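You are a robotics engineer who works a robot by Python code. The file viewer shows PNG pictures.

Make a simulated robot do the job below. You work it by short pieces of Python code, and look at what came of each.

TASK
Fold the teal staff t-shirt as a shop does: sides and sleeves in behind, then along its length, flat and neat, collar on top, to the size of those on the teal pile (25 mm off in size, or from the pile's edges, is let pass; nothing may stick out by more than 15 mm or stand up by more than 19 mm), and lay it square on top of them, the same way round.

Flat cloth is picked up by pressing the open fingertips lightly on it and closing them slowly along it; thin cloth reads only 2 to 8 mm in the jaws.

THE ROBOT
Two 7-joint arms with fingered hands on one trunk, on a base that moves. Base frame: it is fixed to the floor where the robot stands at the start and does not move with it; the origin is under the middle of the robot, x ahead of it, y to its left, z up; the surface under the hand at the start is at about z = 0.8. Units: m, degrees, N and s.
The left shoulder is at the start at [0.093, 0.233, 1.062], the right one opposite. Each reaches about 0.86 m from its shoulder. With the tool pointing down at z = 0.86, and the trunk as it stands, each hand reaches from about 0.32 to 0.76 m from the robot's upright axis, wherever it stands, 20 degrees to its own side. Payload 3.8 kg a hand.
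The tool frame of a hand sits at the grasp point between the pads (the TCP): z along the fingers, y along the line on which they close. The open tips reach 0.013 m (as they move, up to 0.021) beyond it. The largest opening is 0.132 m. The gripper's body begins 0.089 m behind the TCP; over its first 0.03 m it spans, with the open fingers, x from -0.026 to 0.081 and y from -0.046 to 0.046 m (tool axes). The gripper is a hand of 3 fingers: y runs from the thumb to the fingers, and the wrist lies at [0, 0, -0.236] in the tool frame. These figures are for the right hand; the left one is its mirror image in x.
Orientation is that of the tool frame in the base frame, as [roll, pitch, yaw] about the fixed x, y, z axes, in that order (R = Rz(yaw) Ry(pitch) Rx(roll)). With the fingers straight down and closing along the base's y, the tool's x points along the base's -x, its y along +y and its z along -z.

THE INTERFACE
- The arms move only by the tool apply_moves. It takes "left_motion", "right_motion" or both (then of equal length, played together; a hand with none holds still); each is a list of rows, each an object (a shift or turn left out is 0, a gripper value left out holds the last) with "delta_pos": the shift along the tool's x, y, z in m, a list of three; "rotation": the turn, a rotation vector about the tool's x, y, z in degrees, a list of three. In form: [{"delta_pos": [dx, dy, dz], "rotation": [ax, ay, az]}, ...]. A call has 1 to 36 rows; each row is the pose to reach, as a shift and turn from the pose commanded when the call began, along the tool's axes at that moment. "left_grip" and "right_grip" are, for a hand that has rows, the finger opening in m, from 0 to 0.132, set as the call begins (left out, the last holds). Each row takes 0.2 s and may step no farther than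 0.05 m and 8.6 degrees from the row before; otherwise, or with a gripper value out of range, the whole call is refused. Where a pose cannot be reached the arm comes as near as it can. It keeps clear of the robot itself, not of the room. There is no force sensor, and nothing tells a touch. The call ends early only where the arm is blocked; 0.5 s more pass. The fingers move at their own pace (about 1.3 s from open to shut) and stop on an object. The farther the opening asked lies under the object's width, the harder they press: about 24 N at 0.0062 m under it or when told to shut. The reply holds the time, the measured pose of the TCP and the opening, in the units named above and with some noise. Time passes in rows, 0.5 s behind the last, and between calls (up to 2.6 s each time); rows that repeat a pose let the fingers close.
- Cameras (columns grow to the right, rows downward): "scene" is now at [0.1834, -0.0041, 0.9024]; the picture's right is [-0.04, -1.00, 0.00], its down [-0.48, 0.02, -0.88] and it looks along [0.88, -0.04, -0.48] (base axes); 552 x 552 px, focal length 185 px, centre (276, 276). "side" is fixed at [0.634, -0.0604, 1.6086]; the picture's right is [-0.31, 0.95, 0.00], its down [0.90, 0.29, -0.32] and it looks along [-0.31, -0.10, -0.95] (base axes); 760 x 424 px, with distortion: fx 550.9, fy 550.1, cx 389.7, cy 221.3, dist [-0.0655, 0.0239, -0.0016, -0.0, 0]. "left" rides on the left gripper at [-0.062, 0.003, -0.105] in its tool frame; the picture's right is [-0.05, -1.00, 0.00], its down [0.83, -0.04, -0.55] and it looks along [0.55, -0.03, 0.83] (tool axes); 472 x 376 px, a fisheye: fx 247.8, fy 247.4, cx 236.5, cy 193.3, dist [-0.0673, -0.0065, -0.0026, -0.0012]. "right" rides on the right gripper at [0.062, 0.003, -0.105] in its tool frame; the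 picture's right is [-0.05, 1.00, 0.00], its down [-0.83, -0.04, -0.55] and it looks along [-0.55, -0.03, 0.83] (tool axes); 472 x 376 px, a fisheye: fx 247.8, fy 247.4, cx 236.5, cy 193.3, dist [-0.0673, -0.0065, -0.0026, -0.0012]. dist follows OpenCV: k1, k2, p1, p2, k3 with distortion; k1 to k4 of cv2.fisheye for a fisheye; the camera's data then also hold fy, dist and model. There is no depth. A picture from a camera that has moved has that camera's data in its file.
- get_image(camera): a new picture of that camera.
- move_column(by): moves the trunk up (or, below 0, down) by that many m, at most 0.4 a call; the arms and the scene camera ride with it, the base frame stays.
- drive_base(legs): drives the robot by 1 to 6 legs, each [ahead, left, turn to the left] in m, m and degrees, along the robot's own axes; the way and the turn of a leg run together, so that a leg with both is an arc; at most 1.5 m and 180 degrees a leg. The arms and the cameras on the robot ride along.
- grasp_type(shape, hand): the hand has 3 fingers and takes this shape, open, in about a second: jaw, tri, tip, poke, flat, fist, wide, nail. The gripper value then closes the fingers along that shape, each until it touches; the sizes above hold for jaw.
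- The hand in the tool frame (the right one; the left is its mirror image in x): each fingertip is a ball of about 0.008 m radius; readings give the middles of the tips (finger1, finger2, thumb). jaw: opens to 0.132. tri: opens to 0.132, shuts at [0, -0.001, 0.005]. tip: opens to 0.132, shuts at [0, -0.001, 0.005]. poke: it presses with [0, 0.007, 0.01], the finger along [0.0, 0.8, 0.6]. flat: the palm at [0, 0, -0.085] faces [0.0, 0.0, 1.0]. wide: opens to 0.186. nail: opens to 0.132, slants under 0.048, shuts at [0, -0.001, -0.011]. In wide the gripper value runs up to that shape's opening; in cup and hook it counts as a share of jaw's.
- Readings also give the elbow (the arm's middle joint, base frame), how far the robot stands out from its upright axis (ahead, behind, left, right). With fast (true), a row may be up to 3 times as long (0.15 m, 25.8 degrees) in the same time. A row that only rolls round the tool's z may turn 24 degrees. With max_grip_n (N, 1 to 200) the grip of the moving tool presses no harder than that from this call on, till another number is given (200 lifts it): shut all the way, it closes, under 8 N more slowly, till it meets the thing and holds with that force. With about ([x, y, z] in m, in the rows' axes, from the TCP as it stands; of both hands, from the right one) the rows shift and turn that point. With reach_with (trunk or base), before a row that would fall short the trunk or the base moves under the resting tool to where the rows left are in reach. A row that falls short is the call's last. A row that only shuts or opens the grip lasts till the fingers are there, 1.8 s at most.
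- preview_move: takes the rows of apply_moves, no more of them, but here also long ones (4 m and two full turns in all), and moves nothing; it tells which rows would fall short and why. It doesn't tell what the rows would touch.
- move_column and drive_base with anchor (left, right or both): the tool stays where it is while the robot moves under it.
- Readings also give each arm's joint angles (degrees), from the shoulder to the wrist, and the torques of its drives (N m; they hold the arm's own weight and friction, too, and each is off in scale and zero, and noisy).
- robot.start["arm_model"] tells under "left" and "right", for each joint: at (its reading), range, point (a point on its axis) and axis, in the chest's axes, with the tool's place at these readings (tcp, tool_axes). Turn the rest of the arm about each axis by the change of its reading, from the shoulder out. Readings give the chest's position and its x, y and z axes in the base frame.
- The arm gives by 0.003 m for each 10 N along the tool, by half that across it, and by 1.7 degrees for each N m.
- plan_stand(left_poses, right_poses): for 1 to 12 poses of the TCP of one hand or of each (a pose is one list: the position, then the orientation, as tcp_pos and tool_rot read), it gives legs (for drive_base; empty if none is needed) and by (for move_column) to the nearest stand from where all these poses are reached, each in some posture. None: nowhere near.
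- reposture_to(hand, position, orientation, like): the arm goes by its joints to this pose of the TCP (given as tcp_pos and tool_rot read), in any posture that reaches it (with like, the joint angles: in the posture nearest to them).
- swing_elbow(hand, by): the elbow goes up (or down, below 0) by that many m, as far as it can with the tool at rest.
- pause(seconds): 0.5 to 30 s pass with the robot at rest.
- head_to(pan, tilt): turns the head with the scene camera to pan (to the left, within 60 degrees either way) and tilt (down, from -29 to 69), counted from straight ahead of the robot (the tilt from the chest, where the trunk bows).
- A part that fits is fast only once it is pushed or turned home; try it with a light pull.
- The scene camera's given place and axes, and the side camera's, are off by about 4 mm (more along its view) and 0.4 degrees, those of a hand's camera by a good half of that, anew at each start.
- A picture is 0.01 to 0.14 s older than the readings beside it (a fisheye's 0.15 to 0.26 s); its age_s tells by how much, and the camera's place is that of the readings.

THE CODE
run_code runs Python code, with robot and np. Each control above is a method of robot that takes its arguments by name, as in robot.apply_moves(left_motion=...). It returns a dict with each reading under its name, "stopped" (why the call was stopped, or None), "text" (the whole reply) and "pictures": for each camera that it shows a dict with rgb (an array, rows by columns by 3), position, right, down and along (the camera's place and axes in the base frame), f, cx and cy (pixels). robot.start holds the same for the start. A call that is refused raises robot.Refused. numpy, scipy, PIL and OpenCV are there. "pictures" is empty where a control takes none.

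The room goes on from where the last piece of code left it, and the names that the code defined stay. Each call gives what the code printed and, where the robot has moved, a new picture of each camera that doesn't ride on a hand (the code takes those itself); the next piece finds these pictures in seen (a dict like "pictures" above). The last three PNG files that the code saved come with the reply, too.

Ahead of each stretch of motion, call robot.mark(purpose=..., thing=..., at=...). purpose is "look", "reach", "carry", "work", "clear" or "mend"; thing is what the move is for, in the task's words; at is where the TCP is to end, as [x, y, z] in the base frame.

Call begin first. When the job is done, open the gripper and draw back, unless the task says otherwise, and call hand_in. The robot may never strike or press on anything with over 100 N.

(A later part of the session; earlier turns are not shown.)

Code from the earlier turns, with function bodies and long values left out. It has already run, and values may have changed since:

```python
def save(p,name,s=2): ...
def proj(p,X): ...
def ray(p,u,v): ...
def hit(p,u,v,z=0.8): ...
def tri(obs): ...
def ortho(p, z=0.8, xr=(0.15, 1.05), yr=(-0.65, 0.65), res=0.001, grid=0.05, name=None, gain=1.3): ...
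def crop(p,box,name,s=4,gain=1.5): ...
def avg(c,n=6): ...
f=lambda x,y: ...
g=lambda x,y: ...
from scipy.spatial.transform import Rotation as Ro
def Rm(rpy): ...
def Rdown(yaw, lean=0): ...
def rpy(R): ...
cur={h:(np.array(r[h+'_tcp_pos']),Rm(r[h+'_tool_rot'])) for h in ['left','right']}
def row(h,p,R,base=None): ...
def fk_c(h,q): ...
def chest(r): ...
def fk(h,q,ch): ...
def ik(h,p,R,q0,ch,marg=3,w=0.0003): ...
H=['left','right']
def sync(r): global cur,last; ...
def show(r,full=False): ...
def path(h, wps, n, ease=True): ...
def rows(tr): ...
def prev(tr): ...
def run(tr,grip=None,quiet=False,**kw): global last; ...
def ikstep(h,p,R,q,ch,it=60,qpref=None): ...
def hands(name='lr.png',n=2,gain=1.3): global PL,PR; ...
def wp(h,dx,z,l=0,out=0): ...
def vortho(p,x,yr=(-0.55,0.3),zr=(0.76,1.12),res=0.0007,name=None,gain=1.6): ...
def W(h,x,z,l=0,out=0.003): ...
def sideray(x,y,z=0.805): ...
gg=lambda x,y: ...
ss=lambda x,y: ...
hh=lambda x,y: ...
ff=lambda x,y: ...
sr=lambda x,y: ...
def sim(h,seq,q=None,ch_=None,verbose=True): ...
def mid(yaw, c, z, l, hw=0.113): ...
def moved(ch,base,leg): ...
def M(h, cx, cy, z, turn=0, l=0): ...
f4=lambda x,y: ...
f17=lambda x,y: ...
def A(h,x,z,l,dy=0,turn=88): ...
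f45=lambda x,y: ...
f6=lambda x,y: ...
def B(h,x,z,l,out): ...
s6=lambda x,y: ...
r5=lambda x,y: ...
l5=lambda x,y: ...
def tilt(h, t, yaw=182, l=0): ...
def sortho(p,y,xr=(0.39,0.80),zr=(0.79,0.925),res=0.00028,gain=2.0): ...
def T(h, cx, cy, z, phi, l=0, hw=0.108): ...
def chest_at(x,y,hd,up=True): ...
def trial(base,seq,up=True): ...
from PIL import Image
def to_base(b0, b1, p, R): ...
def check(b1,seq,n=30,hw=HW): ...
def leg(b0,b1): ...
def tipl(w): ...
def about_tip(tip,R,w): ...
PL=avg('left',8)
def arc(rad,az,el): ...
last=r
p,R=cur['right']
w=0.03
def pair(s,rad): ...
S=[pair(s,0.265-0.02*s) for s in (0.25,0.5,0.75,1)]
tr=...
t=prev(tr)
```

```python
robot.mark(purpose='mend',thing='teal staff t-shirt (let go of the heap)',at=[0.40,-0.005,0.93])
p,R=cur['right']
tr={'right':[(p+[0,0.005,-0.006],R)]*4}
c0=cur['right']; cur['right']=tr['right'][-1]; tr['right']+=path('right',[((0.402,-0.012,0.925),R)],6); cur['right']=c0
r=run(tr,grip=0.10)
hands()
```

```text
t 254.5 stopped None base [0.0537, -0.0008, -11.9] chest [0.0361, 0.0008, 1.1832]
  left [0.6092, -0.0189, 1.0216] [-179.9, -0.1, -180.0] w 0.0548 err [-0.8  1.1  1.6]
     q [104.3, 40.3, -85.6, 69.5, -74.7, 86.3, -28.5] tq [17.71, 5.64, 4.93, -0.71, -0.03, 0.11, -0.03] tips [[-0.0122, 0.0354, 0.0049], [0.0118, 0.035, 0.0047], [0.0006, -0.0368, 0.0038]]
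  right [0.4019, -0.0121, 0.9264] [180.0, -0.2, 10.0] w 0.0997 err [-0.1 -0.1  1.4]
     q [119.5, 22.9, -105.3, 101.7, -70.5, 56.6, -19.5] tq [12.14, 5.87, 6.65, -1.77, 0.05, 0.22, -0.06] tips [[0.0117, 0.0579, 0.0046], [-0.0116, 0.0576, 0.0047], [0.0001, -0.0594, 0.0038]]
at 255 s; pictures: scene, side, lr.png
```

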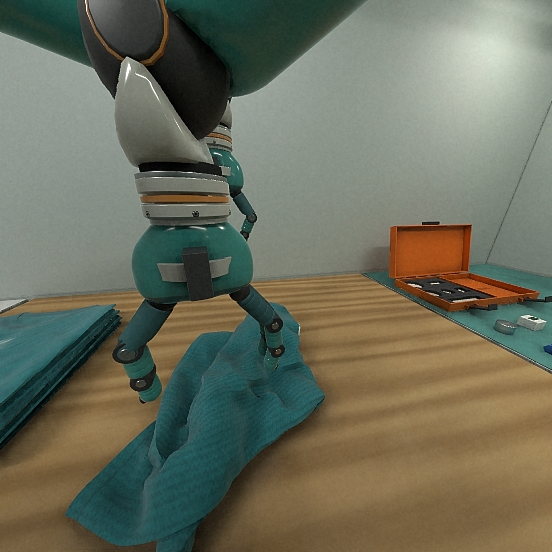

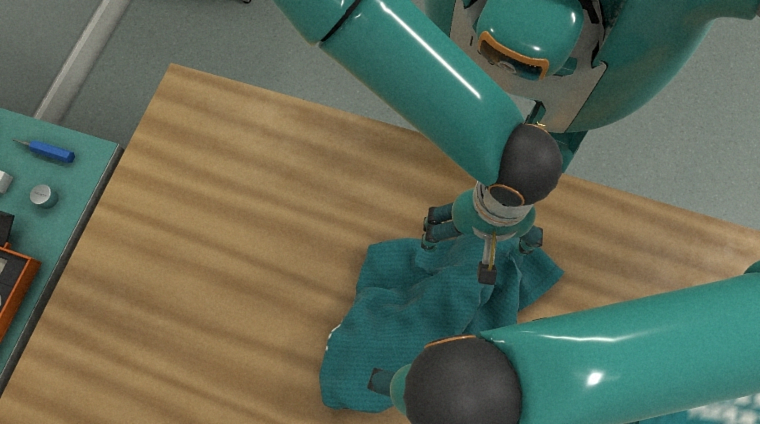

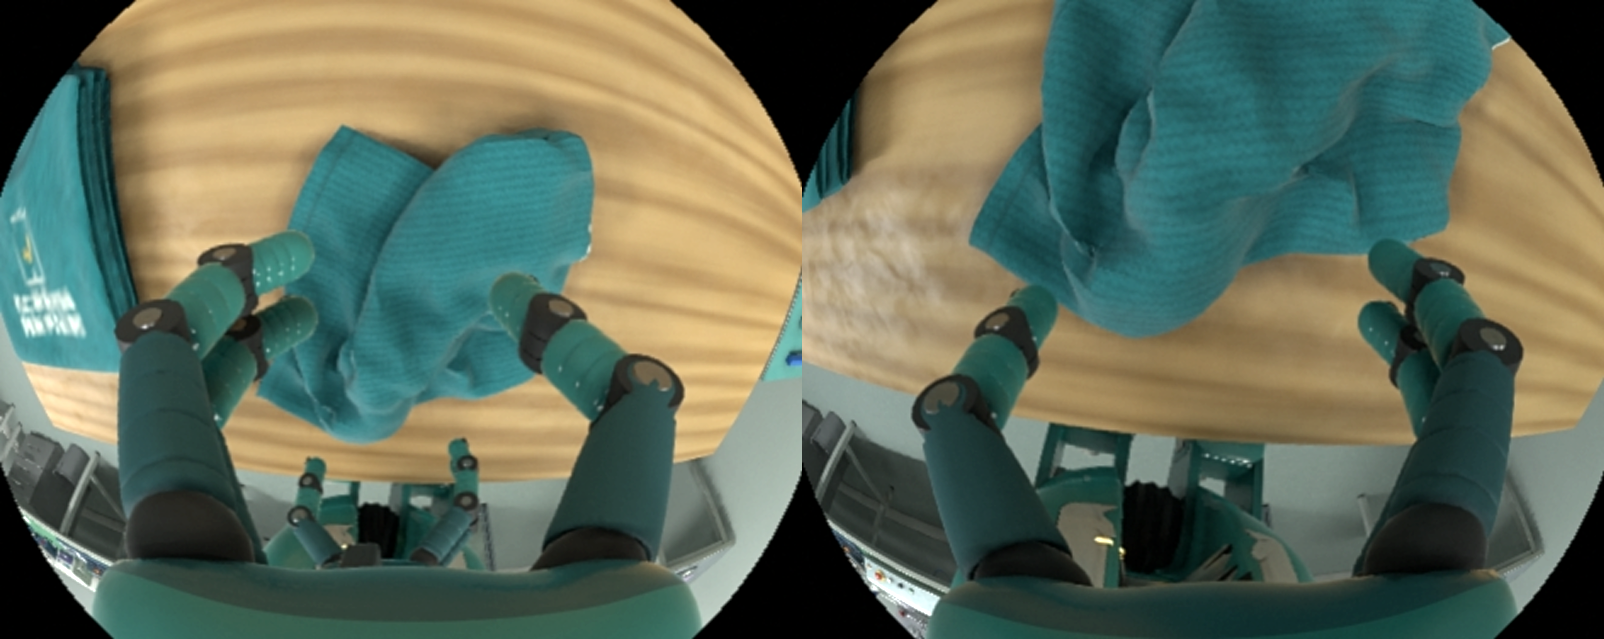

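```python
PL=avg('left',5);PR=avg('right',5);ps=avg('side',5);pc=avg('scene',5)
a=ortho(PL,0.808,(0.27,0.70),(-0.22,0.18),0.0006,gain=1.5); b=ortho(PR,0.808,(0.27,0.70),(-0.22,0.18),0.0006,gain=1.5)
Image.fromarray(np.hstack([a,b])).save('o2.png')
ortho(pc,0.808,(0.27,0.70),(-0.22,0.18),0.0006,gain=1.9,name='o.png')
crop(pc,(40,290,340,552),'c.png',4,2.0)
```

```text
at 255 s; pictures: o2.png, o.png, c.png
```

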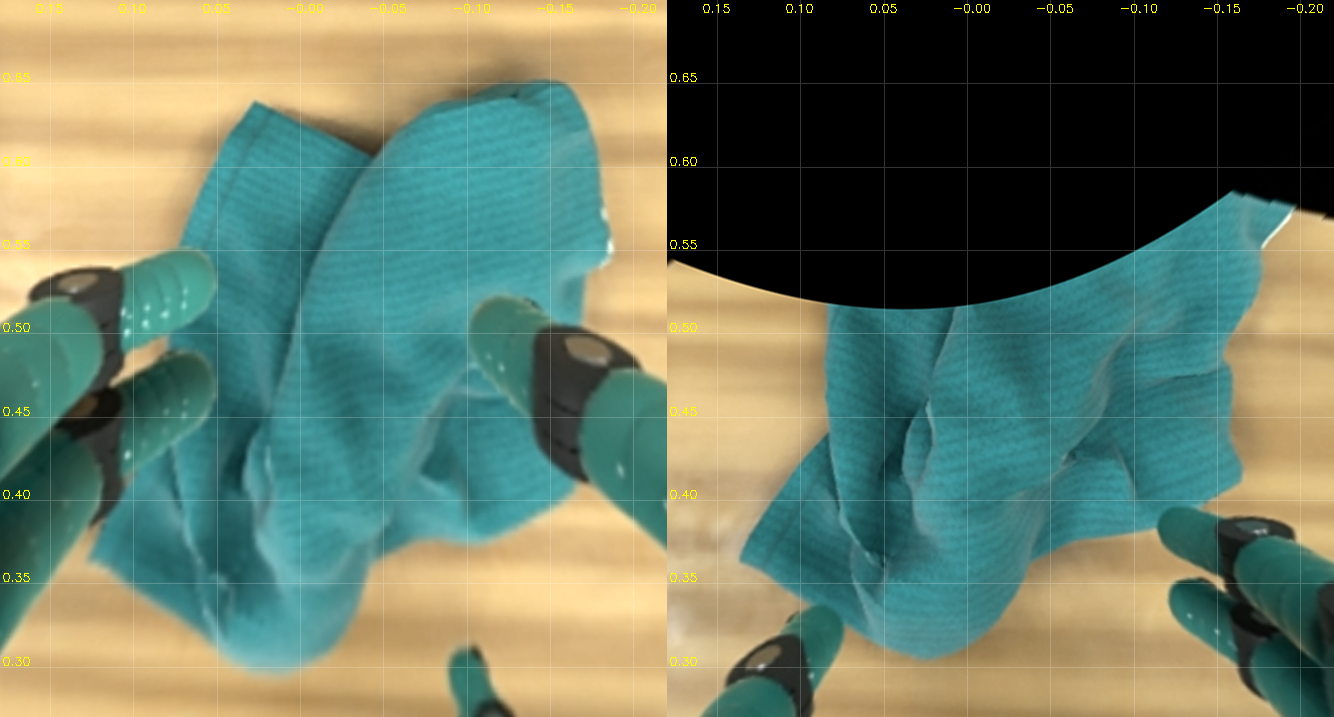

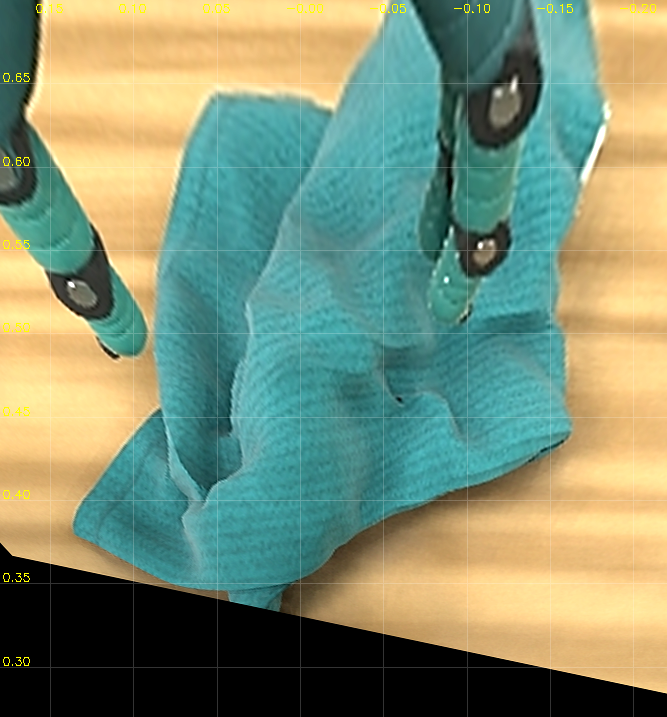

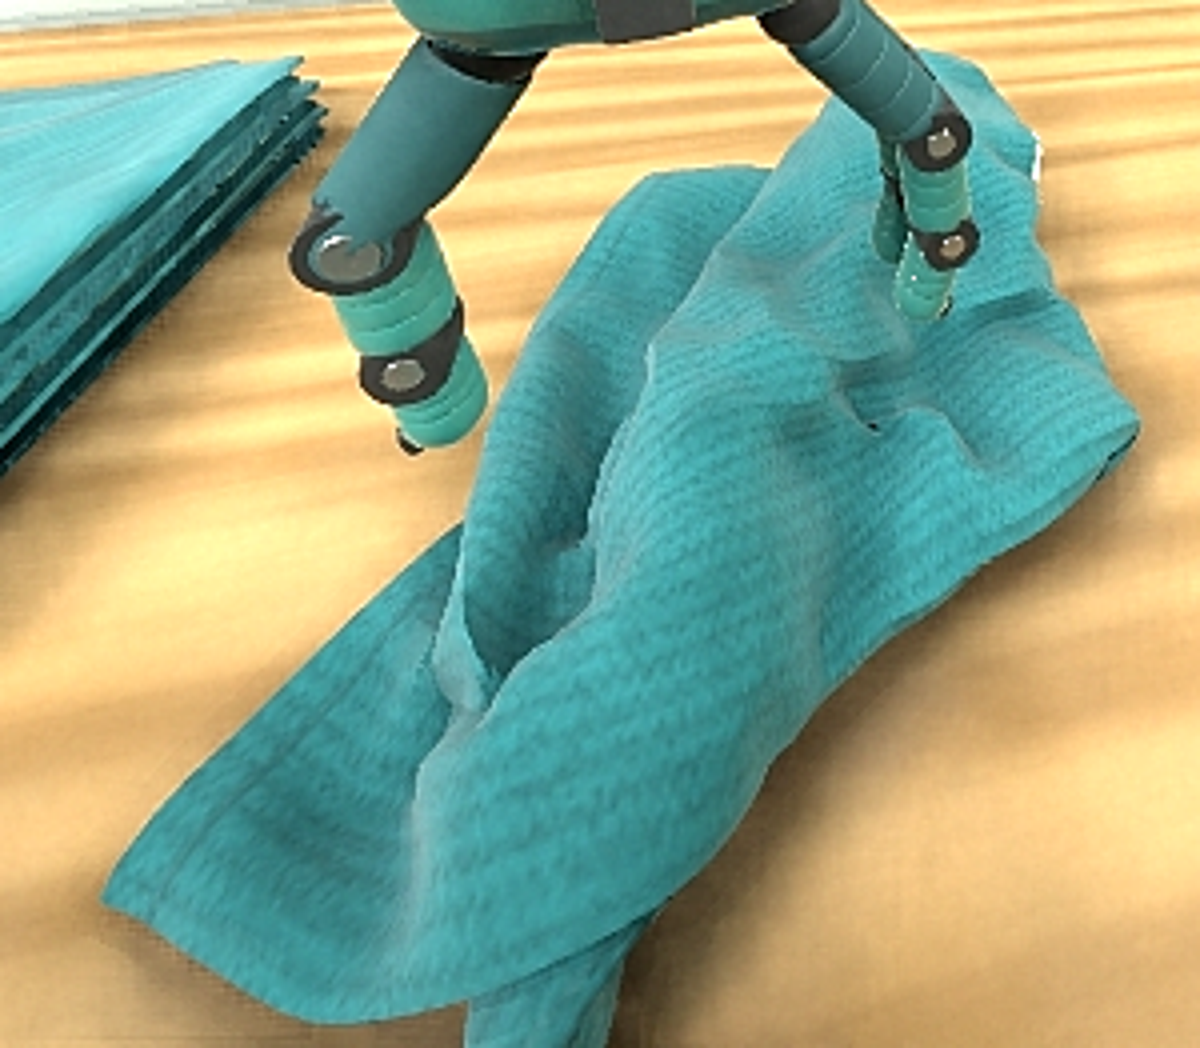

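```python
print(tri([(PL,344/1.7,127/1.7),(pc,40+648/4,290+175/4)]))
print(tri([(PR,(971-802)/1.7,242/1.7),(pc,40+104/4,290+897/4),(ps,563,272)]))
robot.mark(purpose='mend',thing='teal staff t-shirt (take it by the hem)',at=[0.595,0.014,0.817])
tr={'left':path('left',[((0.598,0.012,0.93),Rdown(70)),((0.595,0.014,0.875),Rdown(64))],9),
    'right':path('right',[((0.378,0.07,0.915),Rdown(-112)),((0.374,0.084,0.875),Rdown(-122))],9)}
t=prev(tr)
if 'every row' in t:
    r=run(tr,grip=0.038)
    hands()
    a=ortho(PL,0.812,(0.5,0.70),(-0.08,0.12),0.0003,0.02,gain=1.5); b=ortho(PR,0.812,(0.28,0.48),(-0.02,0.18),0.0003,0.02,gain=1.5)
    Image.fromarray(np.hstack([a,b])).save('o2.png')
```

```text
(array([0.636, 0.037, 0.811]), [0.0122, 0.0122])
(array([0.374, 0.125, 0.822]), [0.0027, 0.0005, 0.0032])
every row is in reach
t 256.7 stopped None base [0.0537, -0.0008, -11.9] chest [0.036, 0.0008, 1.1834]
  left [0.594, 0.0142, 0.8767] [-179.9, -0.2, 153.8] w 0.0384 err [-1.   0.2  1.7]
     q [90.5, 42.0, -89.0, 77.7, -84.9, 73.4, -51.1] tq [17.09, 5.6, 5.03, -0.13, -0.06, 0.07, -0.07] tips [[-0.0124, 0.0268, 0.0049], [0.0119, 0.0267, 0.0053], [-0.0001, -0.0274, 0.0042]]
  right [0.3749, 0.0838, 0.876] [179.9, -0.3, -32.3] w 0.0367 err [ 0.9 -0.2  1. ]
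     q [122.7, 3.0, -109.1, 89.6, -64.7, 50.1, 27.5] tq [10.58, 7.31, 5.38, -1.66, -0.07, 0.04, 0.0] tips [[0.0118, 0.0257, 0.0056], [-0.0124, 0.0273, 0.0051], [0.0, -0.0281, 0.0044]]
at 257 s; pictures: scene, side, lr.png, o2.png
```

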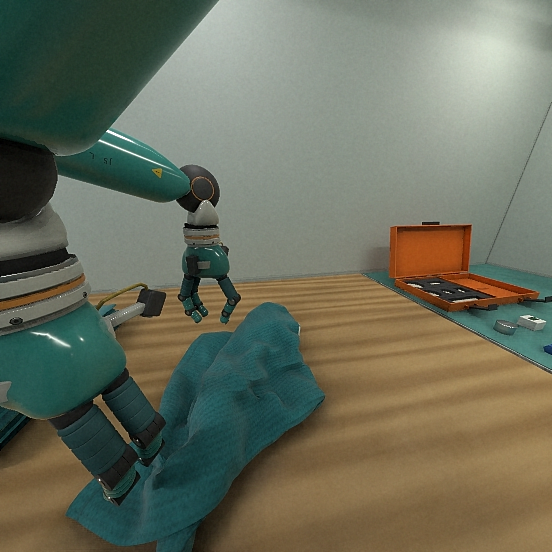

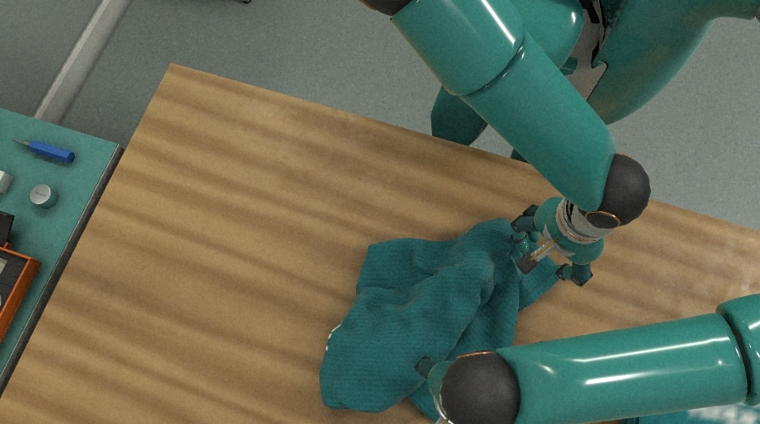

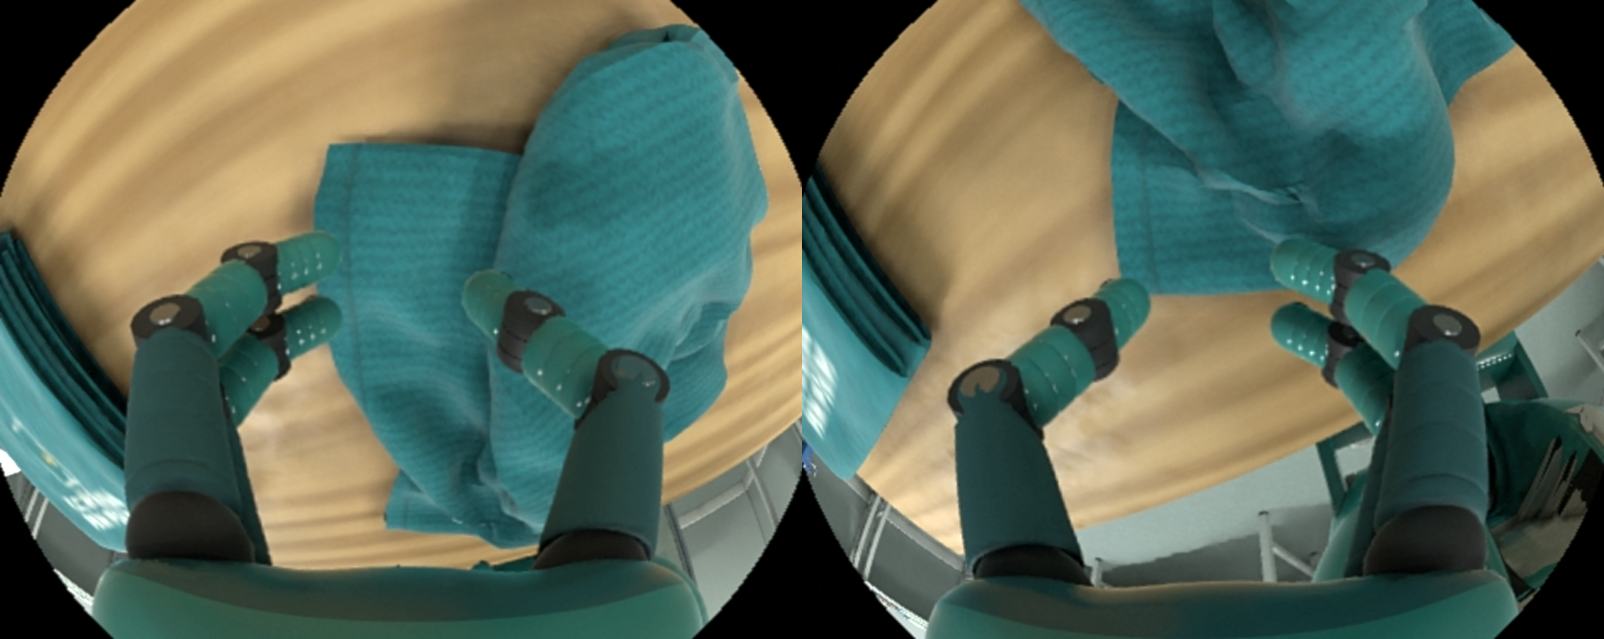

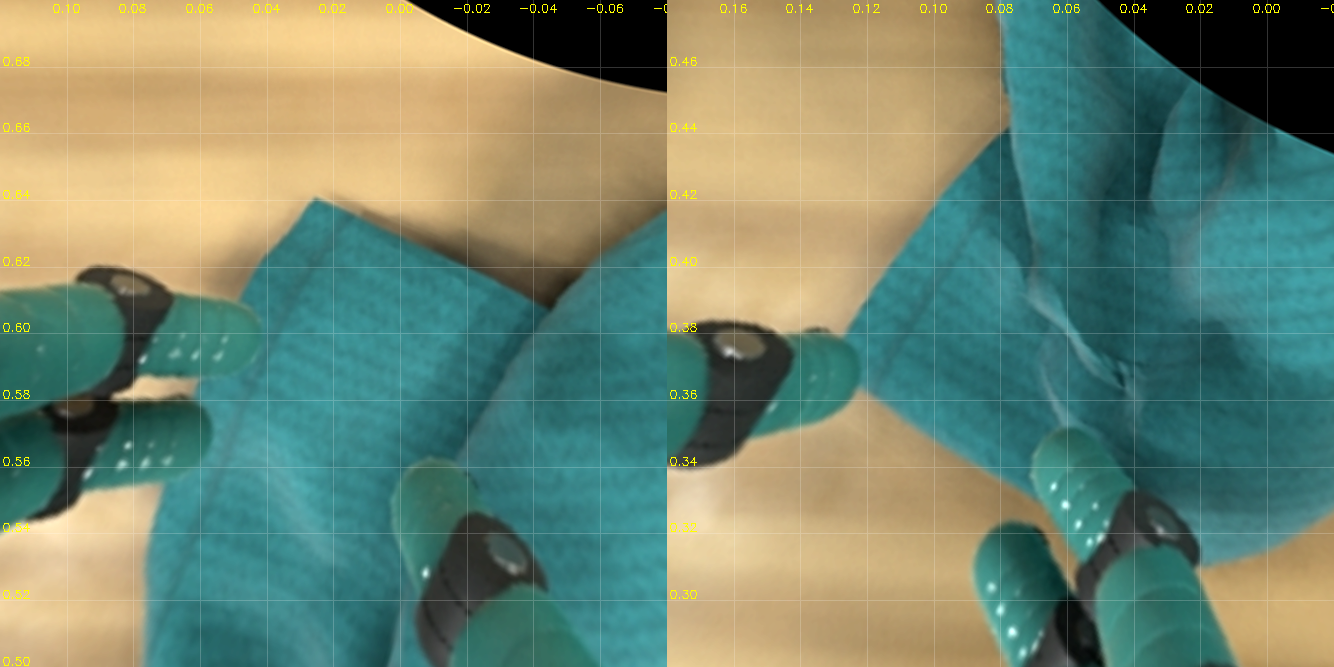

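```python
tr={'left':path('left',[((0.596,0.015,0.8175),Rdown(64))],6),
    'right':path('right',[((0.376,0.088,0.815),Rdown(-122))],6)}
r=run(tr)
r=run({h:[cur[h]]*7 for h in H},grip=0,max_grip_n=7.5)
hands()
```

```text
t 258.5 stopped None base [0.0537, -0.0008, -11.9] chest [0.0353, 0.0009, 1.1835]
  left [0.5948, 0.0157, 0.8188] [-179.9, -0.2, 153.9] w 0.0384 err [-1.2  0.7  1.3]
     q [85.5, 38.5, -90.6, 73.2, -87.9, 68.9, -52.4] tq [16.53, 5.56, 4.37, 0.16, -0.03, 0.03, -0.03] tips [[-0.0124, 0.0268, 0.0049], [0.0119, 0.0267, 0.0053], [-0.0001, -0.0274, 0.0042]]
  right [0.3761, 0.0886, 0.8175] [-180.0, -0.3, -32.2] w 0.0375 err [0.1 0.6 2.5]
     q [116.8, -2.7, -113.5, 84.0, -68.2, 46.7, 28.0] tq [10.22, 6.55, 4.64, -1.24, 0.04, 0.04, -0.02] tips [[0.0125, 0.0263, 0.0047], [-0.0124, 0.0273, 0.0051], [0.0, -0.0281, 0.0044]]
t 260.4 stopped None base [0.0537, -0.0008, -11.9] chest [0.035, 0.0007, 1.1834]
  left [0.595, 0.0157, 0.8199] [-179.9, -0.1, 153.9] w 0.0006 err [-1.   0.7  2.4]
     q [85.5, 38.6, -90.6, 73.2, -87.9, 69.0, -52.4] tq [15.47, 5.18, 3.7, 0.87, 0.18, 0.02, -0.02] tips [[-0.0119, 0.0095, 0.0058], [0.0124, 0.0092, 0.0053], [0.0, -0.0133, 0.0046]]
  right [0.3756, 0.0879, 0.8188] [179.9, -0.3, -32.2] w 0.002 err [-0.4 -0.1  3.8]
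     q [116.9, -2.6, -113.5, 84.2, -68.1, 46.9, 28.0] tq [9.33, 5.54, 4.29, -1.8, -0.08, -0.43, -0.04] tips [[0.012, 0.0086, 0.0072], [-0.0119, 0.01, 0.0074], [0.0007, -0.0159, 0.0043]]
at 260 s; pictures: scene, side, lr.png
```

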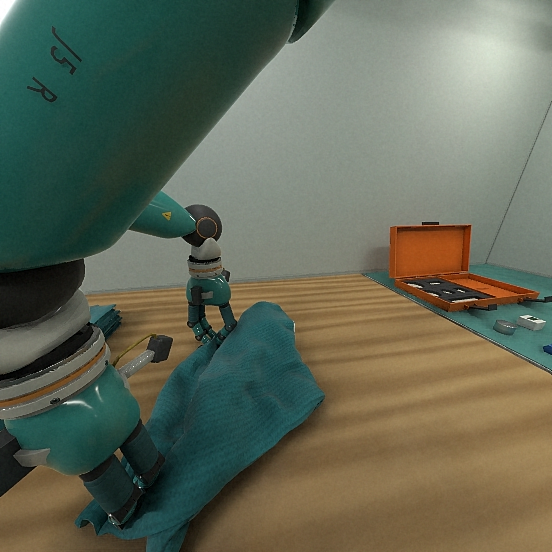

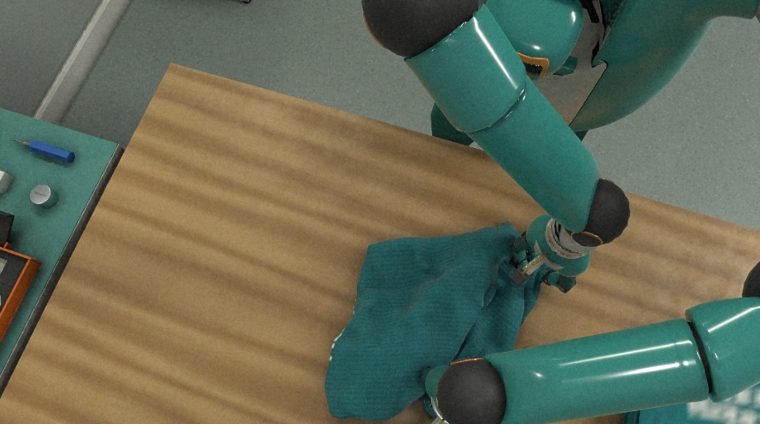

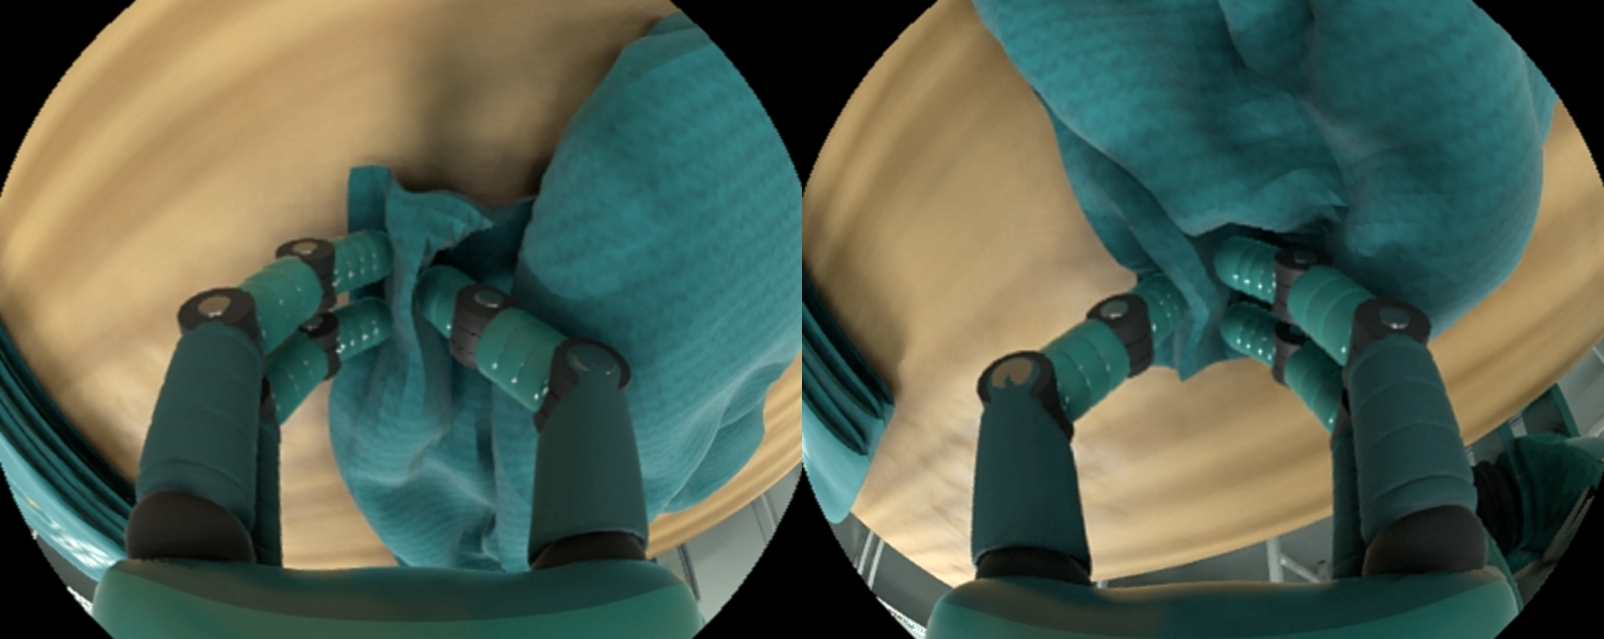

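```python
def G(h,cx,cy,z,phi,hw,l=0,t=0):
    # as T, with a tilt t about the closing line (fingers toward direction phi)
    p,R=T(h,cx,cy,z,phi,l,hw)
    a=np.radians(phi); ax=np.array([np.sin(a),-np.cos(a),0])
    return p,Ro.from_rotvec(ax*t,degrees=True).as_matrix()@R
print(G('left',0.5,0,1,0,0.13,0,30)[1][:,2])
def two(seq,n):
    # seq rows: cx,cy,z,phi,hw,(lL,tL),(lR,tR)
    return {h:path(h,[G(h,*s[:5],*s[5+i]) for s in seq],n) for i,h in enumerate(H)}
print(H)
for top in [(0.49,0.10,1.52,15,0.13,(30,35),(-45,0)),(0.49,0.10,1.52,15,0.13,(20,45),(-30,30)),(0.49,0.08,1.52,35,0.13,(45,20),(0,40)),(0.49,0.08,1.52,55,0.13,(55,10),(40,30))]:
    mid=(0.49,0.09,1.25,top[3]*0.4,0.13,tuple(np.array(top[5])*0.4),tuple(np.array(top[6])*0.4))
    print(top); prev(two([(0.488,0.06,0.92,-12,0.122,(0,0),(0,0)),mid,top],30))
```

```text
[ 0.5    0.    -0.866]
['left', 'right']
(0.49, 0.1, 1.52, 15, 0.13, (30, 35), (-45, 0))
right hand would fall short: row 30 (row 30: joint 6 at its end (1 is at the shoulder); short by 0.006 m and 0.0 degrees; no clear posture reaches the last pose from here; it does with the base 0.1 m ahead and 0.0 to the left; it does with the tool turned by [12.0, -5.0, -8.0] degrees about the base axes; with reach_with the robot looks for a place from which the rows are in reach)
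(0.49, 0.1, 1.52, 15, 0.13, (20, 45), (-30, 30))
every row is in reach
(0.49, 0.08, 1.52, 35, 0.13, (45, 20), (0, 40))
every row is in reach
(0.49, 0.08, 1.52, 55, 0.13, (55, 10), (40, 30))
every row is in reach
at 262 s; pictures: scene, side
```

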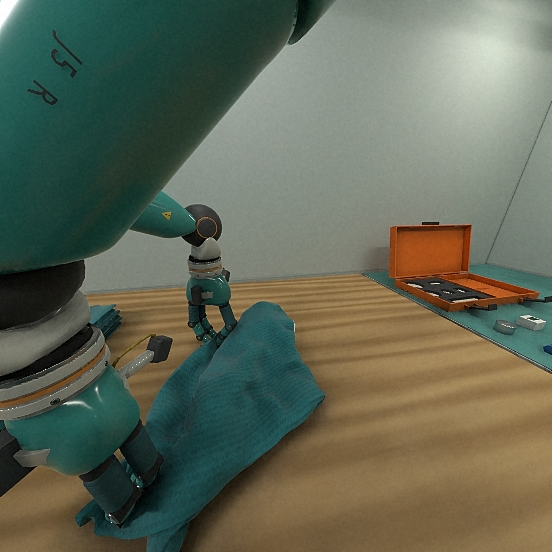

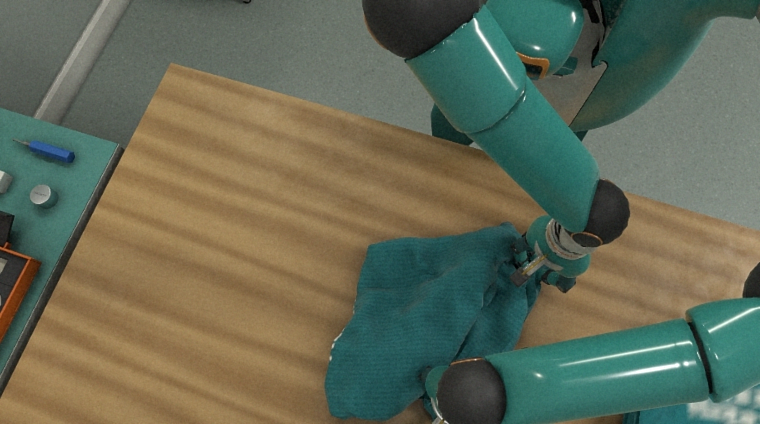

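```python
robot.mark(purpose='mend',thing='teal staff t-shirt (lift it by the hem to straighten it)',at=[0.615,0.155,1.51])
top=(0.49,0.12,1.51,15,0.13,(20,45),(-30,30))
tr=two([(0.488,0.06,0.92,-12,0.122,(0,0),(0,0)),(0.49,0.10,1.25,5,0.13,(8,16),(-10,10)),top],32)
tr={h:[cur[h]]+tr[h] for h in H}
t=prev(tr)
if 'every row' in t:
    r=run(tr,grip=0,max_grip_n=11)
    hands()
```

```text
every row is in reach
t 268.6 stopped None base [0.0537, -0.0008, -11.9] chest [0.0349, 0.0012, 1.184]
  left [0.6149, 0.1562, 1.5122] [-160.2, 45.1, -165.4] w 0.0 err [-0.7  2.6  2.2]
     q [139.6, 65.6, -70.8, 63.4, -90.6, 97.9, -42.5] tq [10.66, 0.28, 2.36, -0.9, -0.83, -0.77, -0.01] tips [[-0.0123, 0.0073, 0.0051], [0.0114, 0.0056, 0.0048], [0.0, -0.0133, 0.0046]]
  right [0.3649, 0.0871, 1.5113] [-150.3, -30.1, 15.2] w 0.0 err [0.5 0.7 1.3]
     q [149.2, 33.2, -60.8, 55.9, -49.3, 88.5, -44.6] tq [9.43, 6.28, 5.48, -1.9, 0.33, -0.6, -0.02] tips [[0.0121, 0.0058, 0.0065], [-0.0123, 0.0047, 0.0052], [0.0, -0.0098, 0.0036]]
at 269 s; pictures: scene, side, lr.png
```

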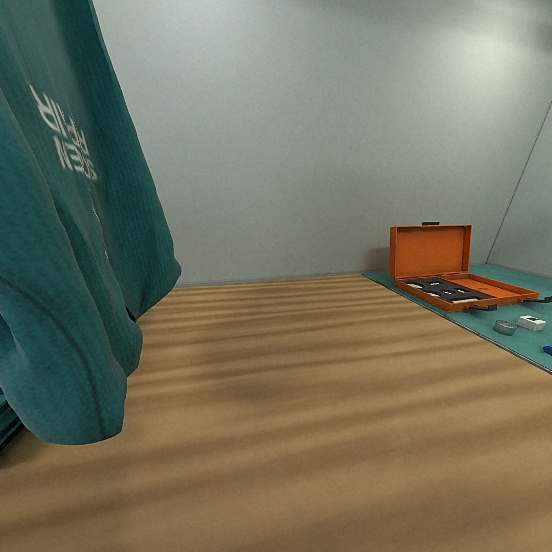

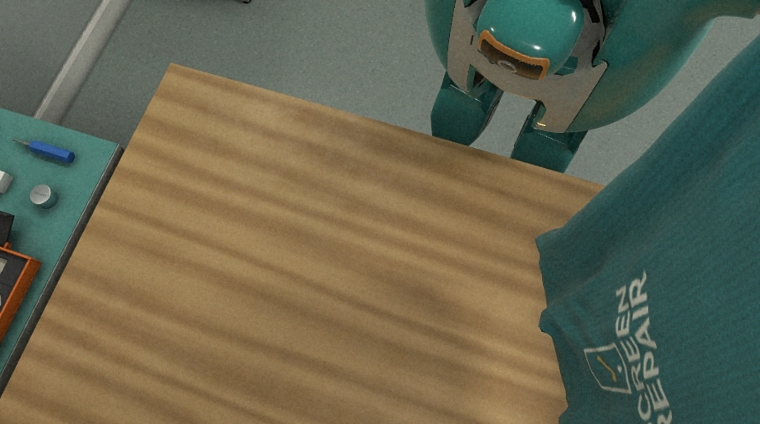

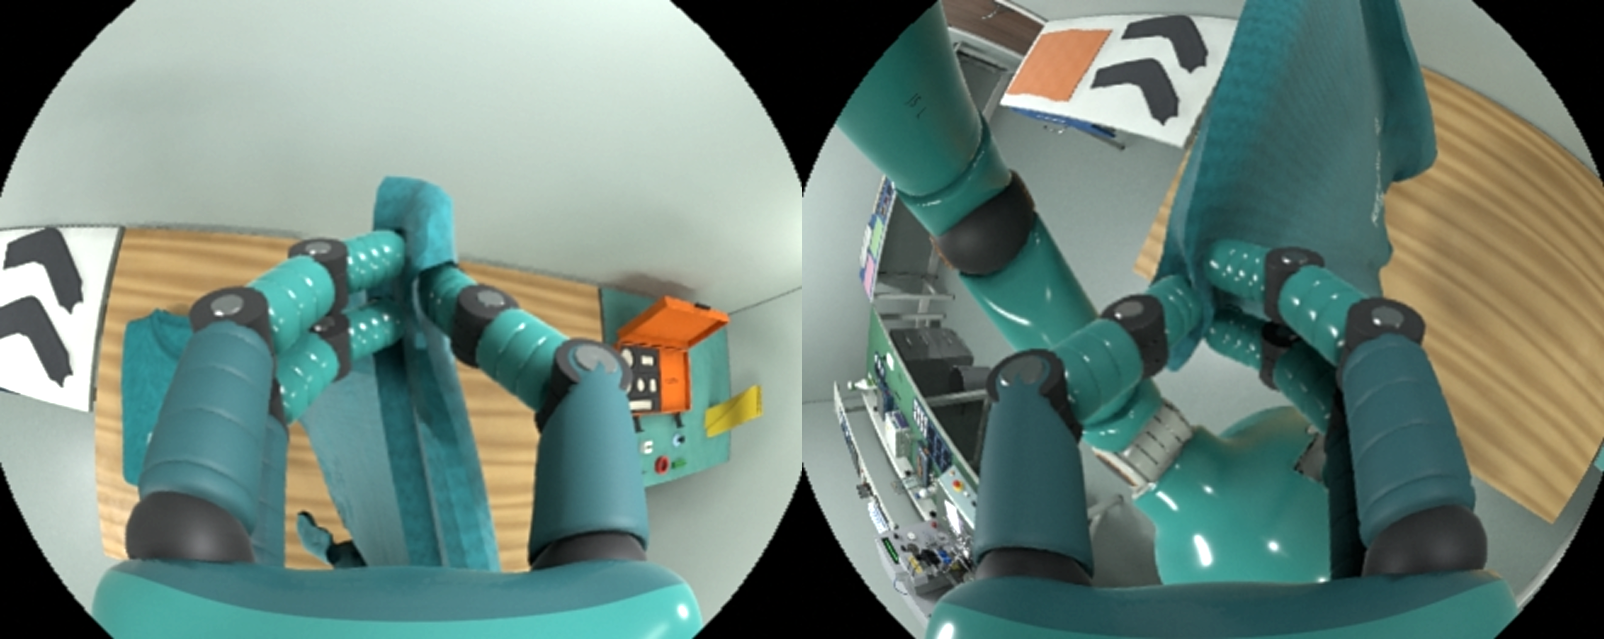

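```python
robot.mark(purpose='mend',thing='teal staff t-shirt (lay it out face down)',at=[0.62,-0.505,0.84])
seq=[(0.49,0.155,1.465,6,0.132,(18,42),(-28,26)),(0.49,0.08,1.405,0,0.133,(16,38),(-22,18)),(0.49,-0.03,1.30,0,0.133,(15,30),(-10,6)),(0.49,-0.13,1.20,0,0.133,(12,18),(0,0))]
tr=two(seq,20)
t=prev(tr)
if 'every row' in t:
    r=run(tr)
    ps=avg('side',3); ortho(ps,0.81,(0.2,0.8),(-0.6,0.35),0.0008,name='o.png')
    hands()
```

```text
every row is in reach
t 273.1 stopped None base [0.0538, -0.0008, -11.9] chest [0.0356, 0.0006, 1.1835]
  left [0.6229, -0.1298, 1.2023] [-168.1, 18.2, -180.0] w 0.0 err [-0.1  0.2  2.3]
     q [119.4, 33.6, -77.9, 60.8, -79.4, 84.2, -25.6] tq [16.24, 7.24, 3.91, -1.5, -0.64, -0.42, -0.03] tips [[-0.0123, 0.0073, 0.0051], [0.0114, 0.0056, 0.0048], [0.0, -0.0133, 0.0046]]
  right [0.3582, -0.1322, 1.2017] [179.9, -0.2, 0.1] w 0.0 err [ 1.2 -2.2  1.7]
     q [131.3, 55.9, -81.9, 107.4, -50.6, 91.6, -22.6] tq [10.45, 2.27, 6.33, -2.64, 0.32, 0.39, 0.01] tips [[0.0121, 0.0058, 0.0065], [-0.0123, 0.0047, 0.0052], [0.0, -0.0098, 0.0036]]
at 274 s; pictures: scene, side, o.png, lr.png
```

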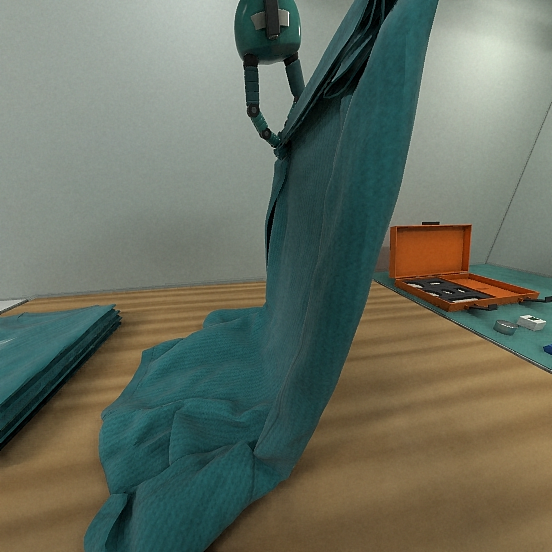

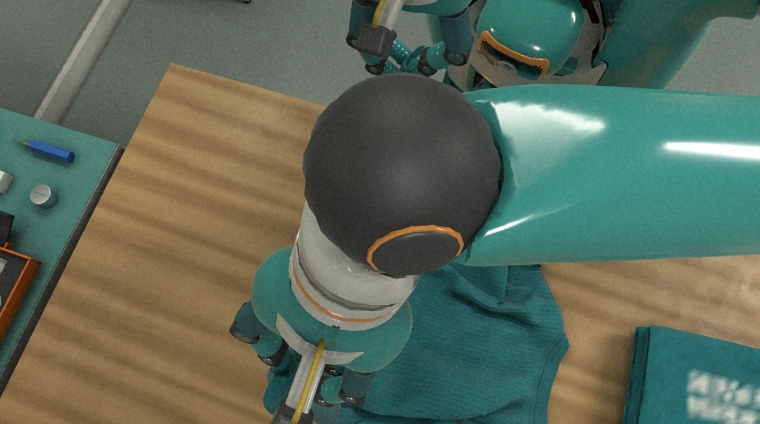

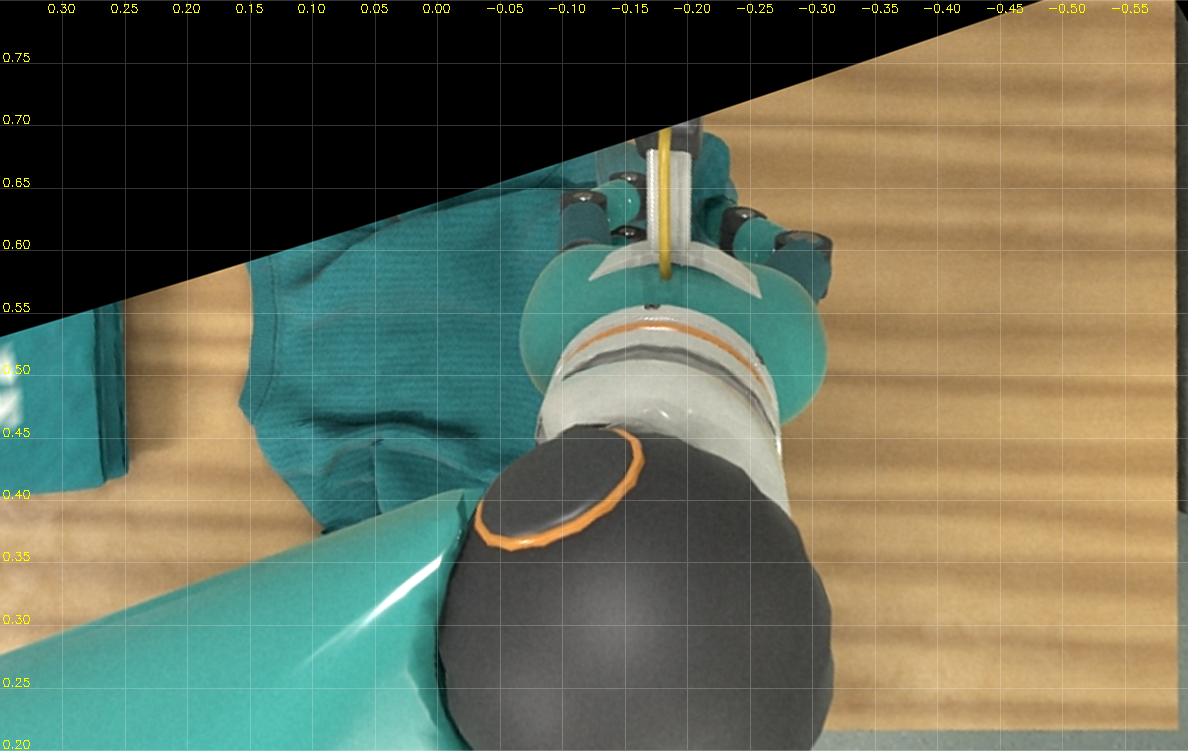

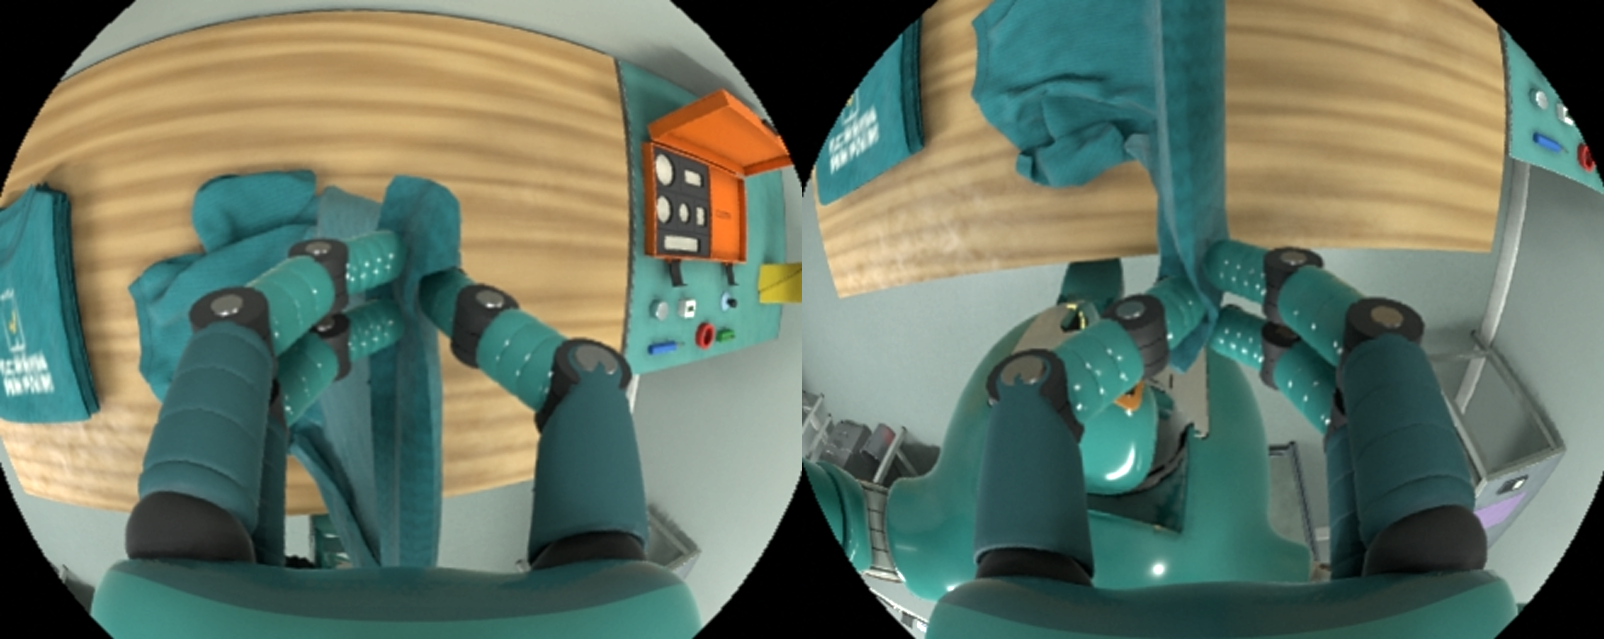

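```python
b0=last['robot x, y, heading']; b1=(0.052,-0.33,-12)
seq=[(0.49,-0.13,1.20,0,0.133,(12,18),(0,0)),(0.495,-0.30,1.04,0,0.133,(8,16),(0,0)),(0.50,-0.46,0.89,0,0.133,(4,16),(0,0)),(0.50,-0.505,0.84,0,0.133,(2,17),(0,0))]
tr={h:path(h,[to_base(b0,b1,*G(h,*s[:5],*s[5+i])) for s in seq],30) for i,h in enumerate(H)}
t=prev(tr)
if 'every row' in t:
    keep=dict(cur)
    r=robot.drive_base(legs=[leg(b0,b1)],anchor='both'); last=r; show(r); sync(r)
    ps=avg('side',3); ortho(ps,0.81,(0.2,0.8),(-0.6,0.35),0.0008,name='o.png')
```

```text
every row is in reach
t 281.6 stopped None base [0.0504, -0.3349, -12.5] chest [0.0327, -0.3326, 1.183]
  left [0.6219, -0.1369, 1.2021] [-168.0, 18.1, 179.6] w 0.0 err [-1.1 -6.9  2.1]
     q [108.2, 82.8, -73.6, 90.3, -73.6, 86.4, -45.8] tq [12.13, 2.18, 5.46, -1.52, -0.34, -0.49, -0.05] tips [[-0.0123, 0.0073, 0.0051], [0.0114, 0.0056, 0.0048], [0.0, -0.0133, 0.0046]]
  right [0.3582, -0.1371, 1.2013] [179.8, -0.2, -0.3] w 0.0 err [ 1.2 -7.1  1.3]
     q [145.7, -2.8, -78.8, 47.1, -47.1, 96.1, -18.9] tq [8.75, 12.07, 4.78, -2.42, 0.36, 0.26, -0.03] tips [[0.0121, 0.0058, 0.0065], [-0.0123, 0.0047, 0.0052], [0.0, -0.0098, 0.0036]]
at 282 s; pictures: scene, side, o.png
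```

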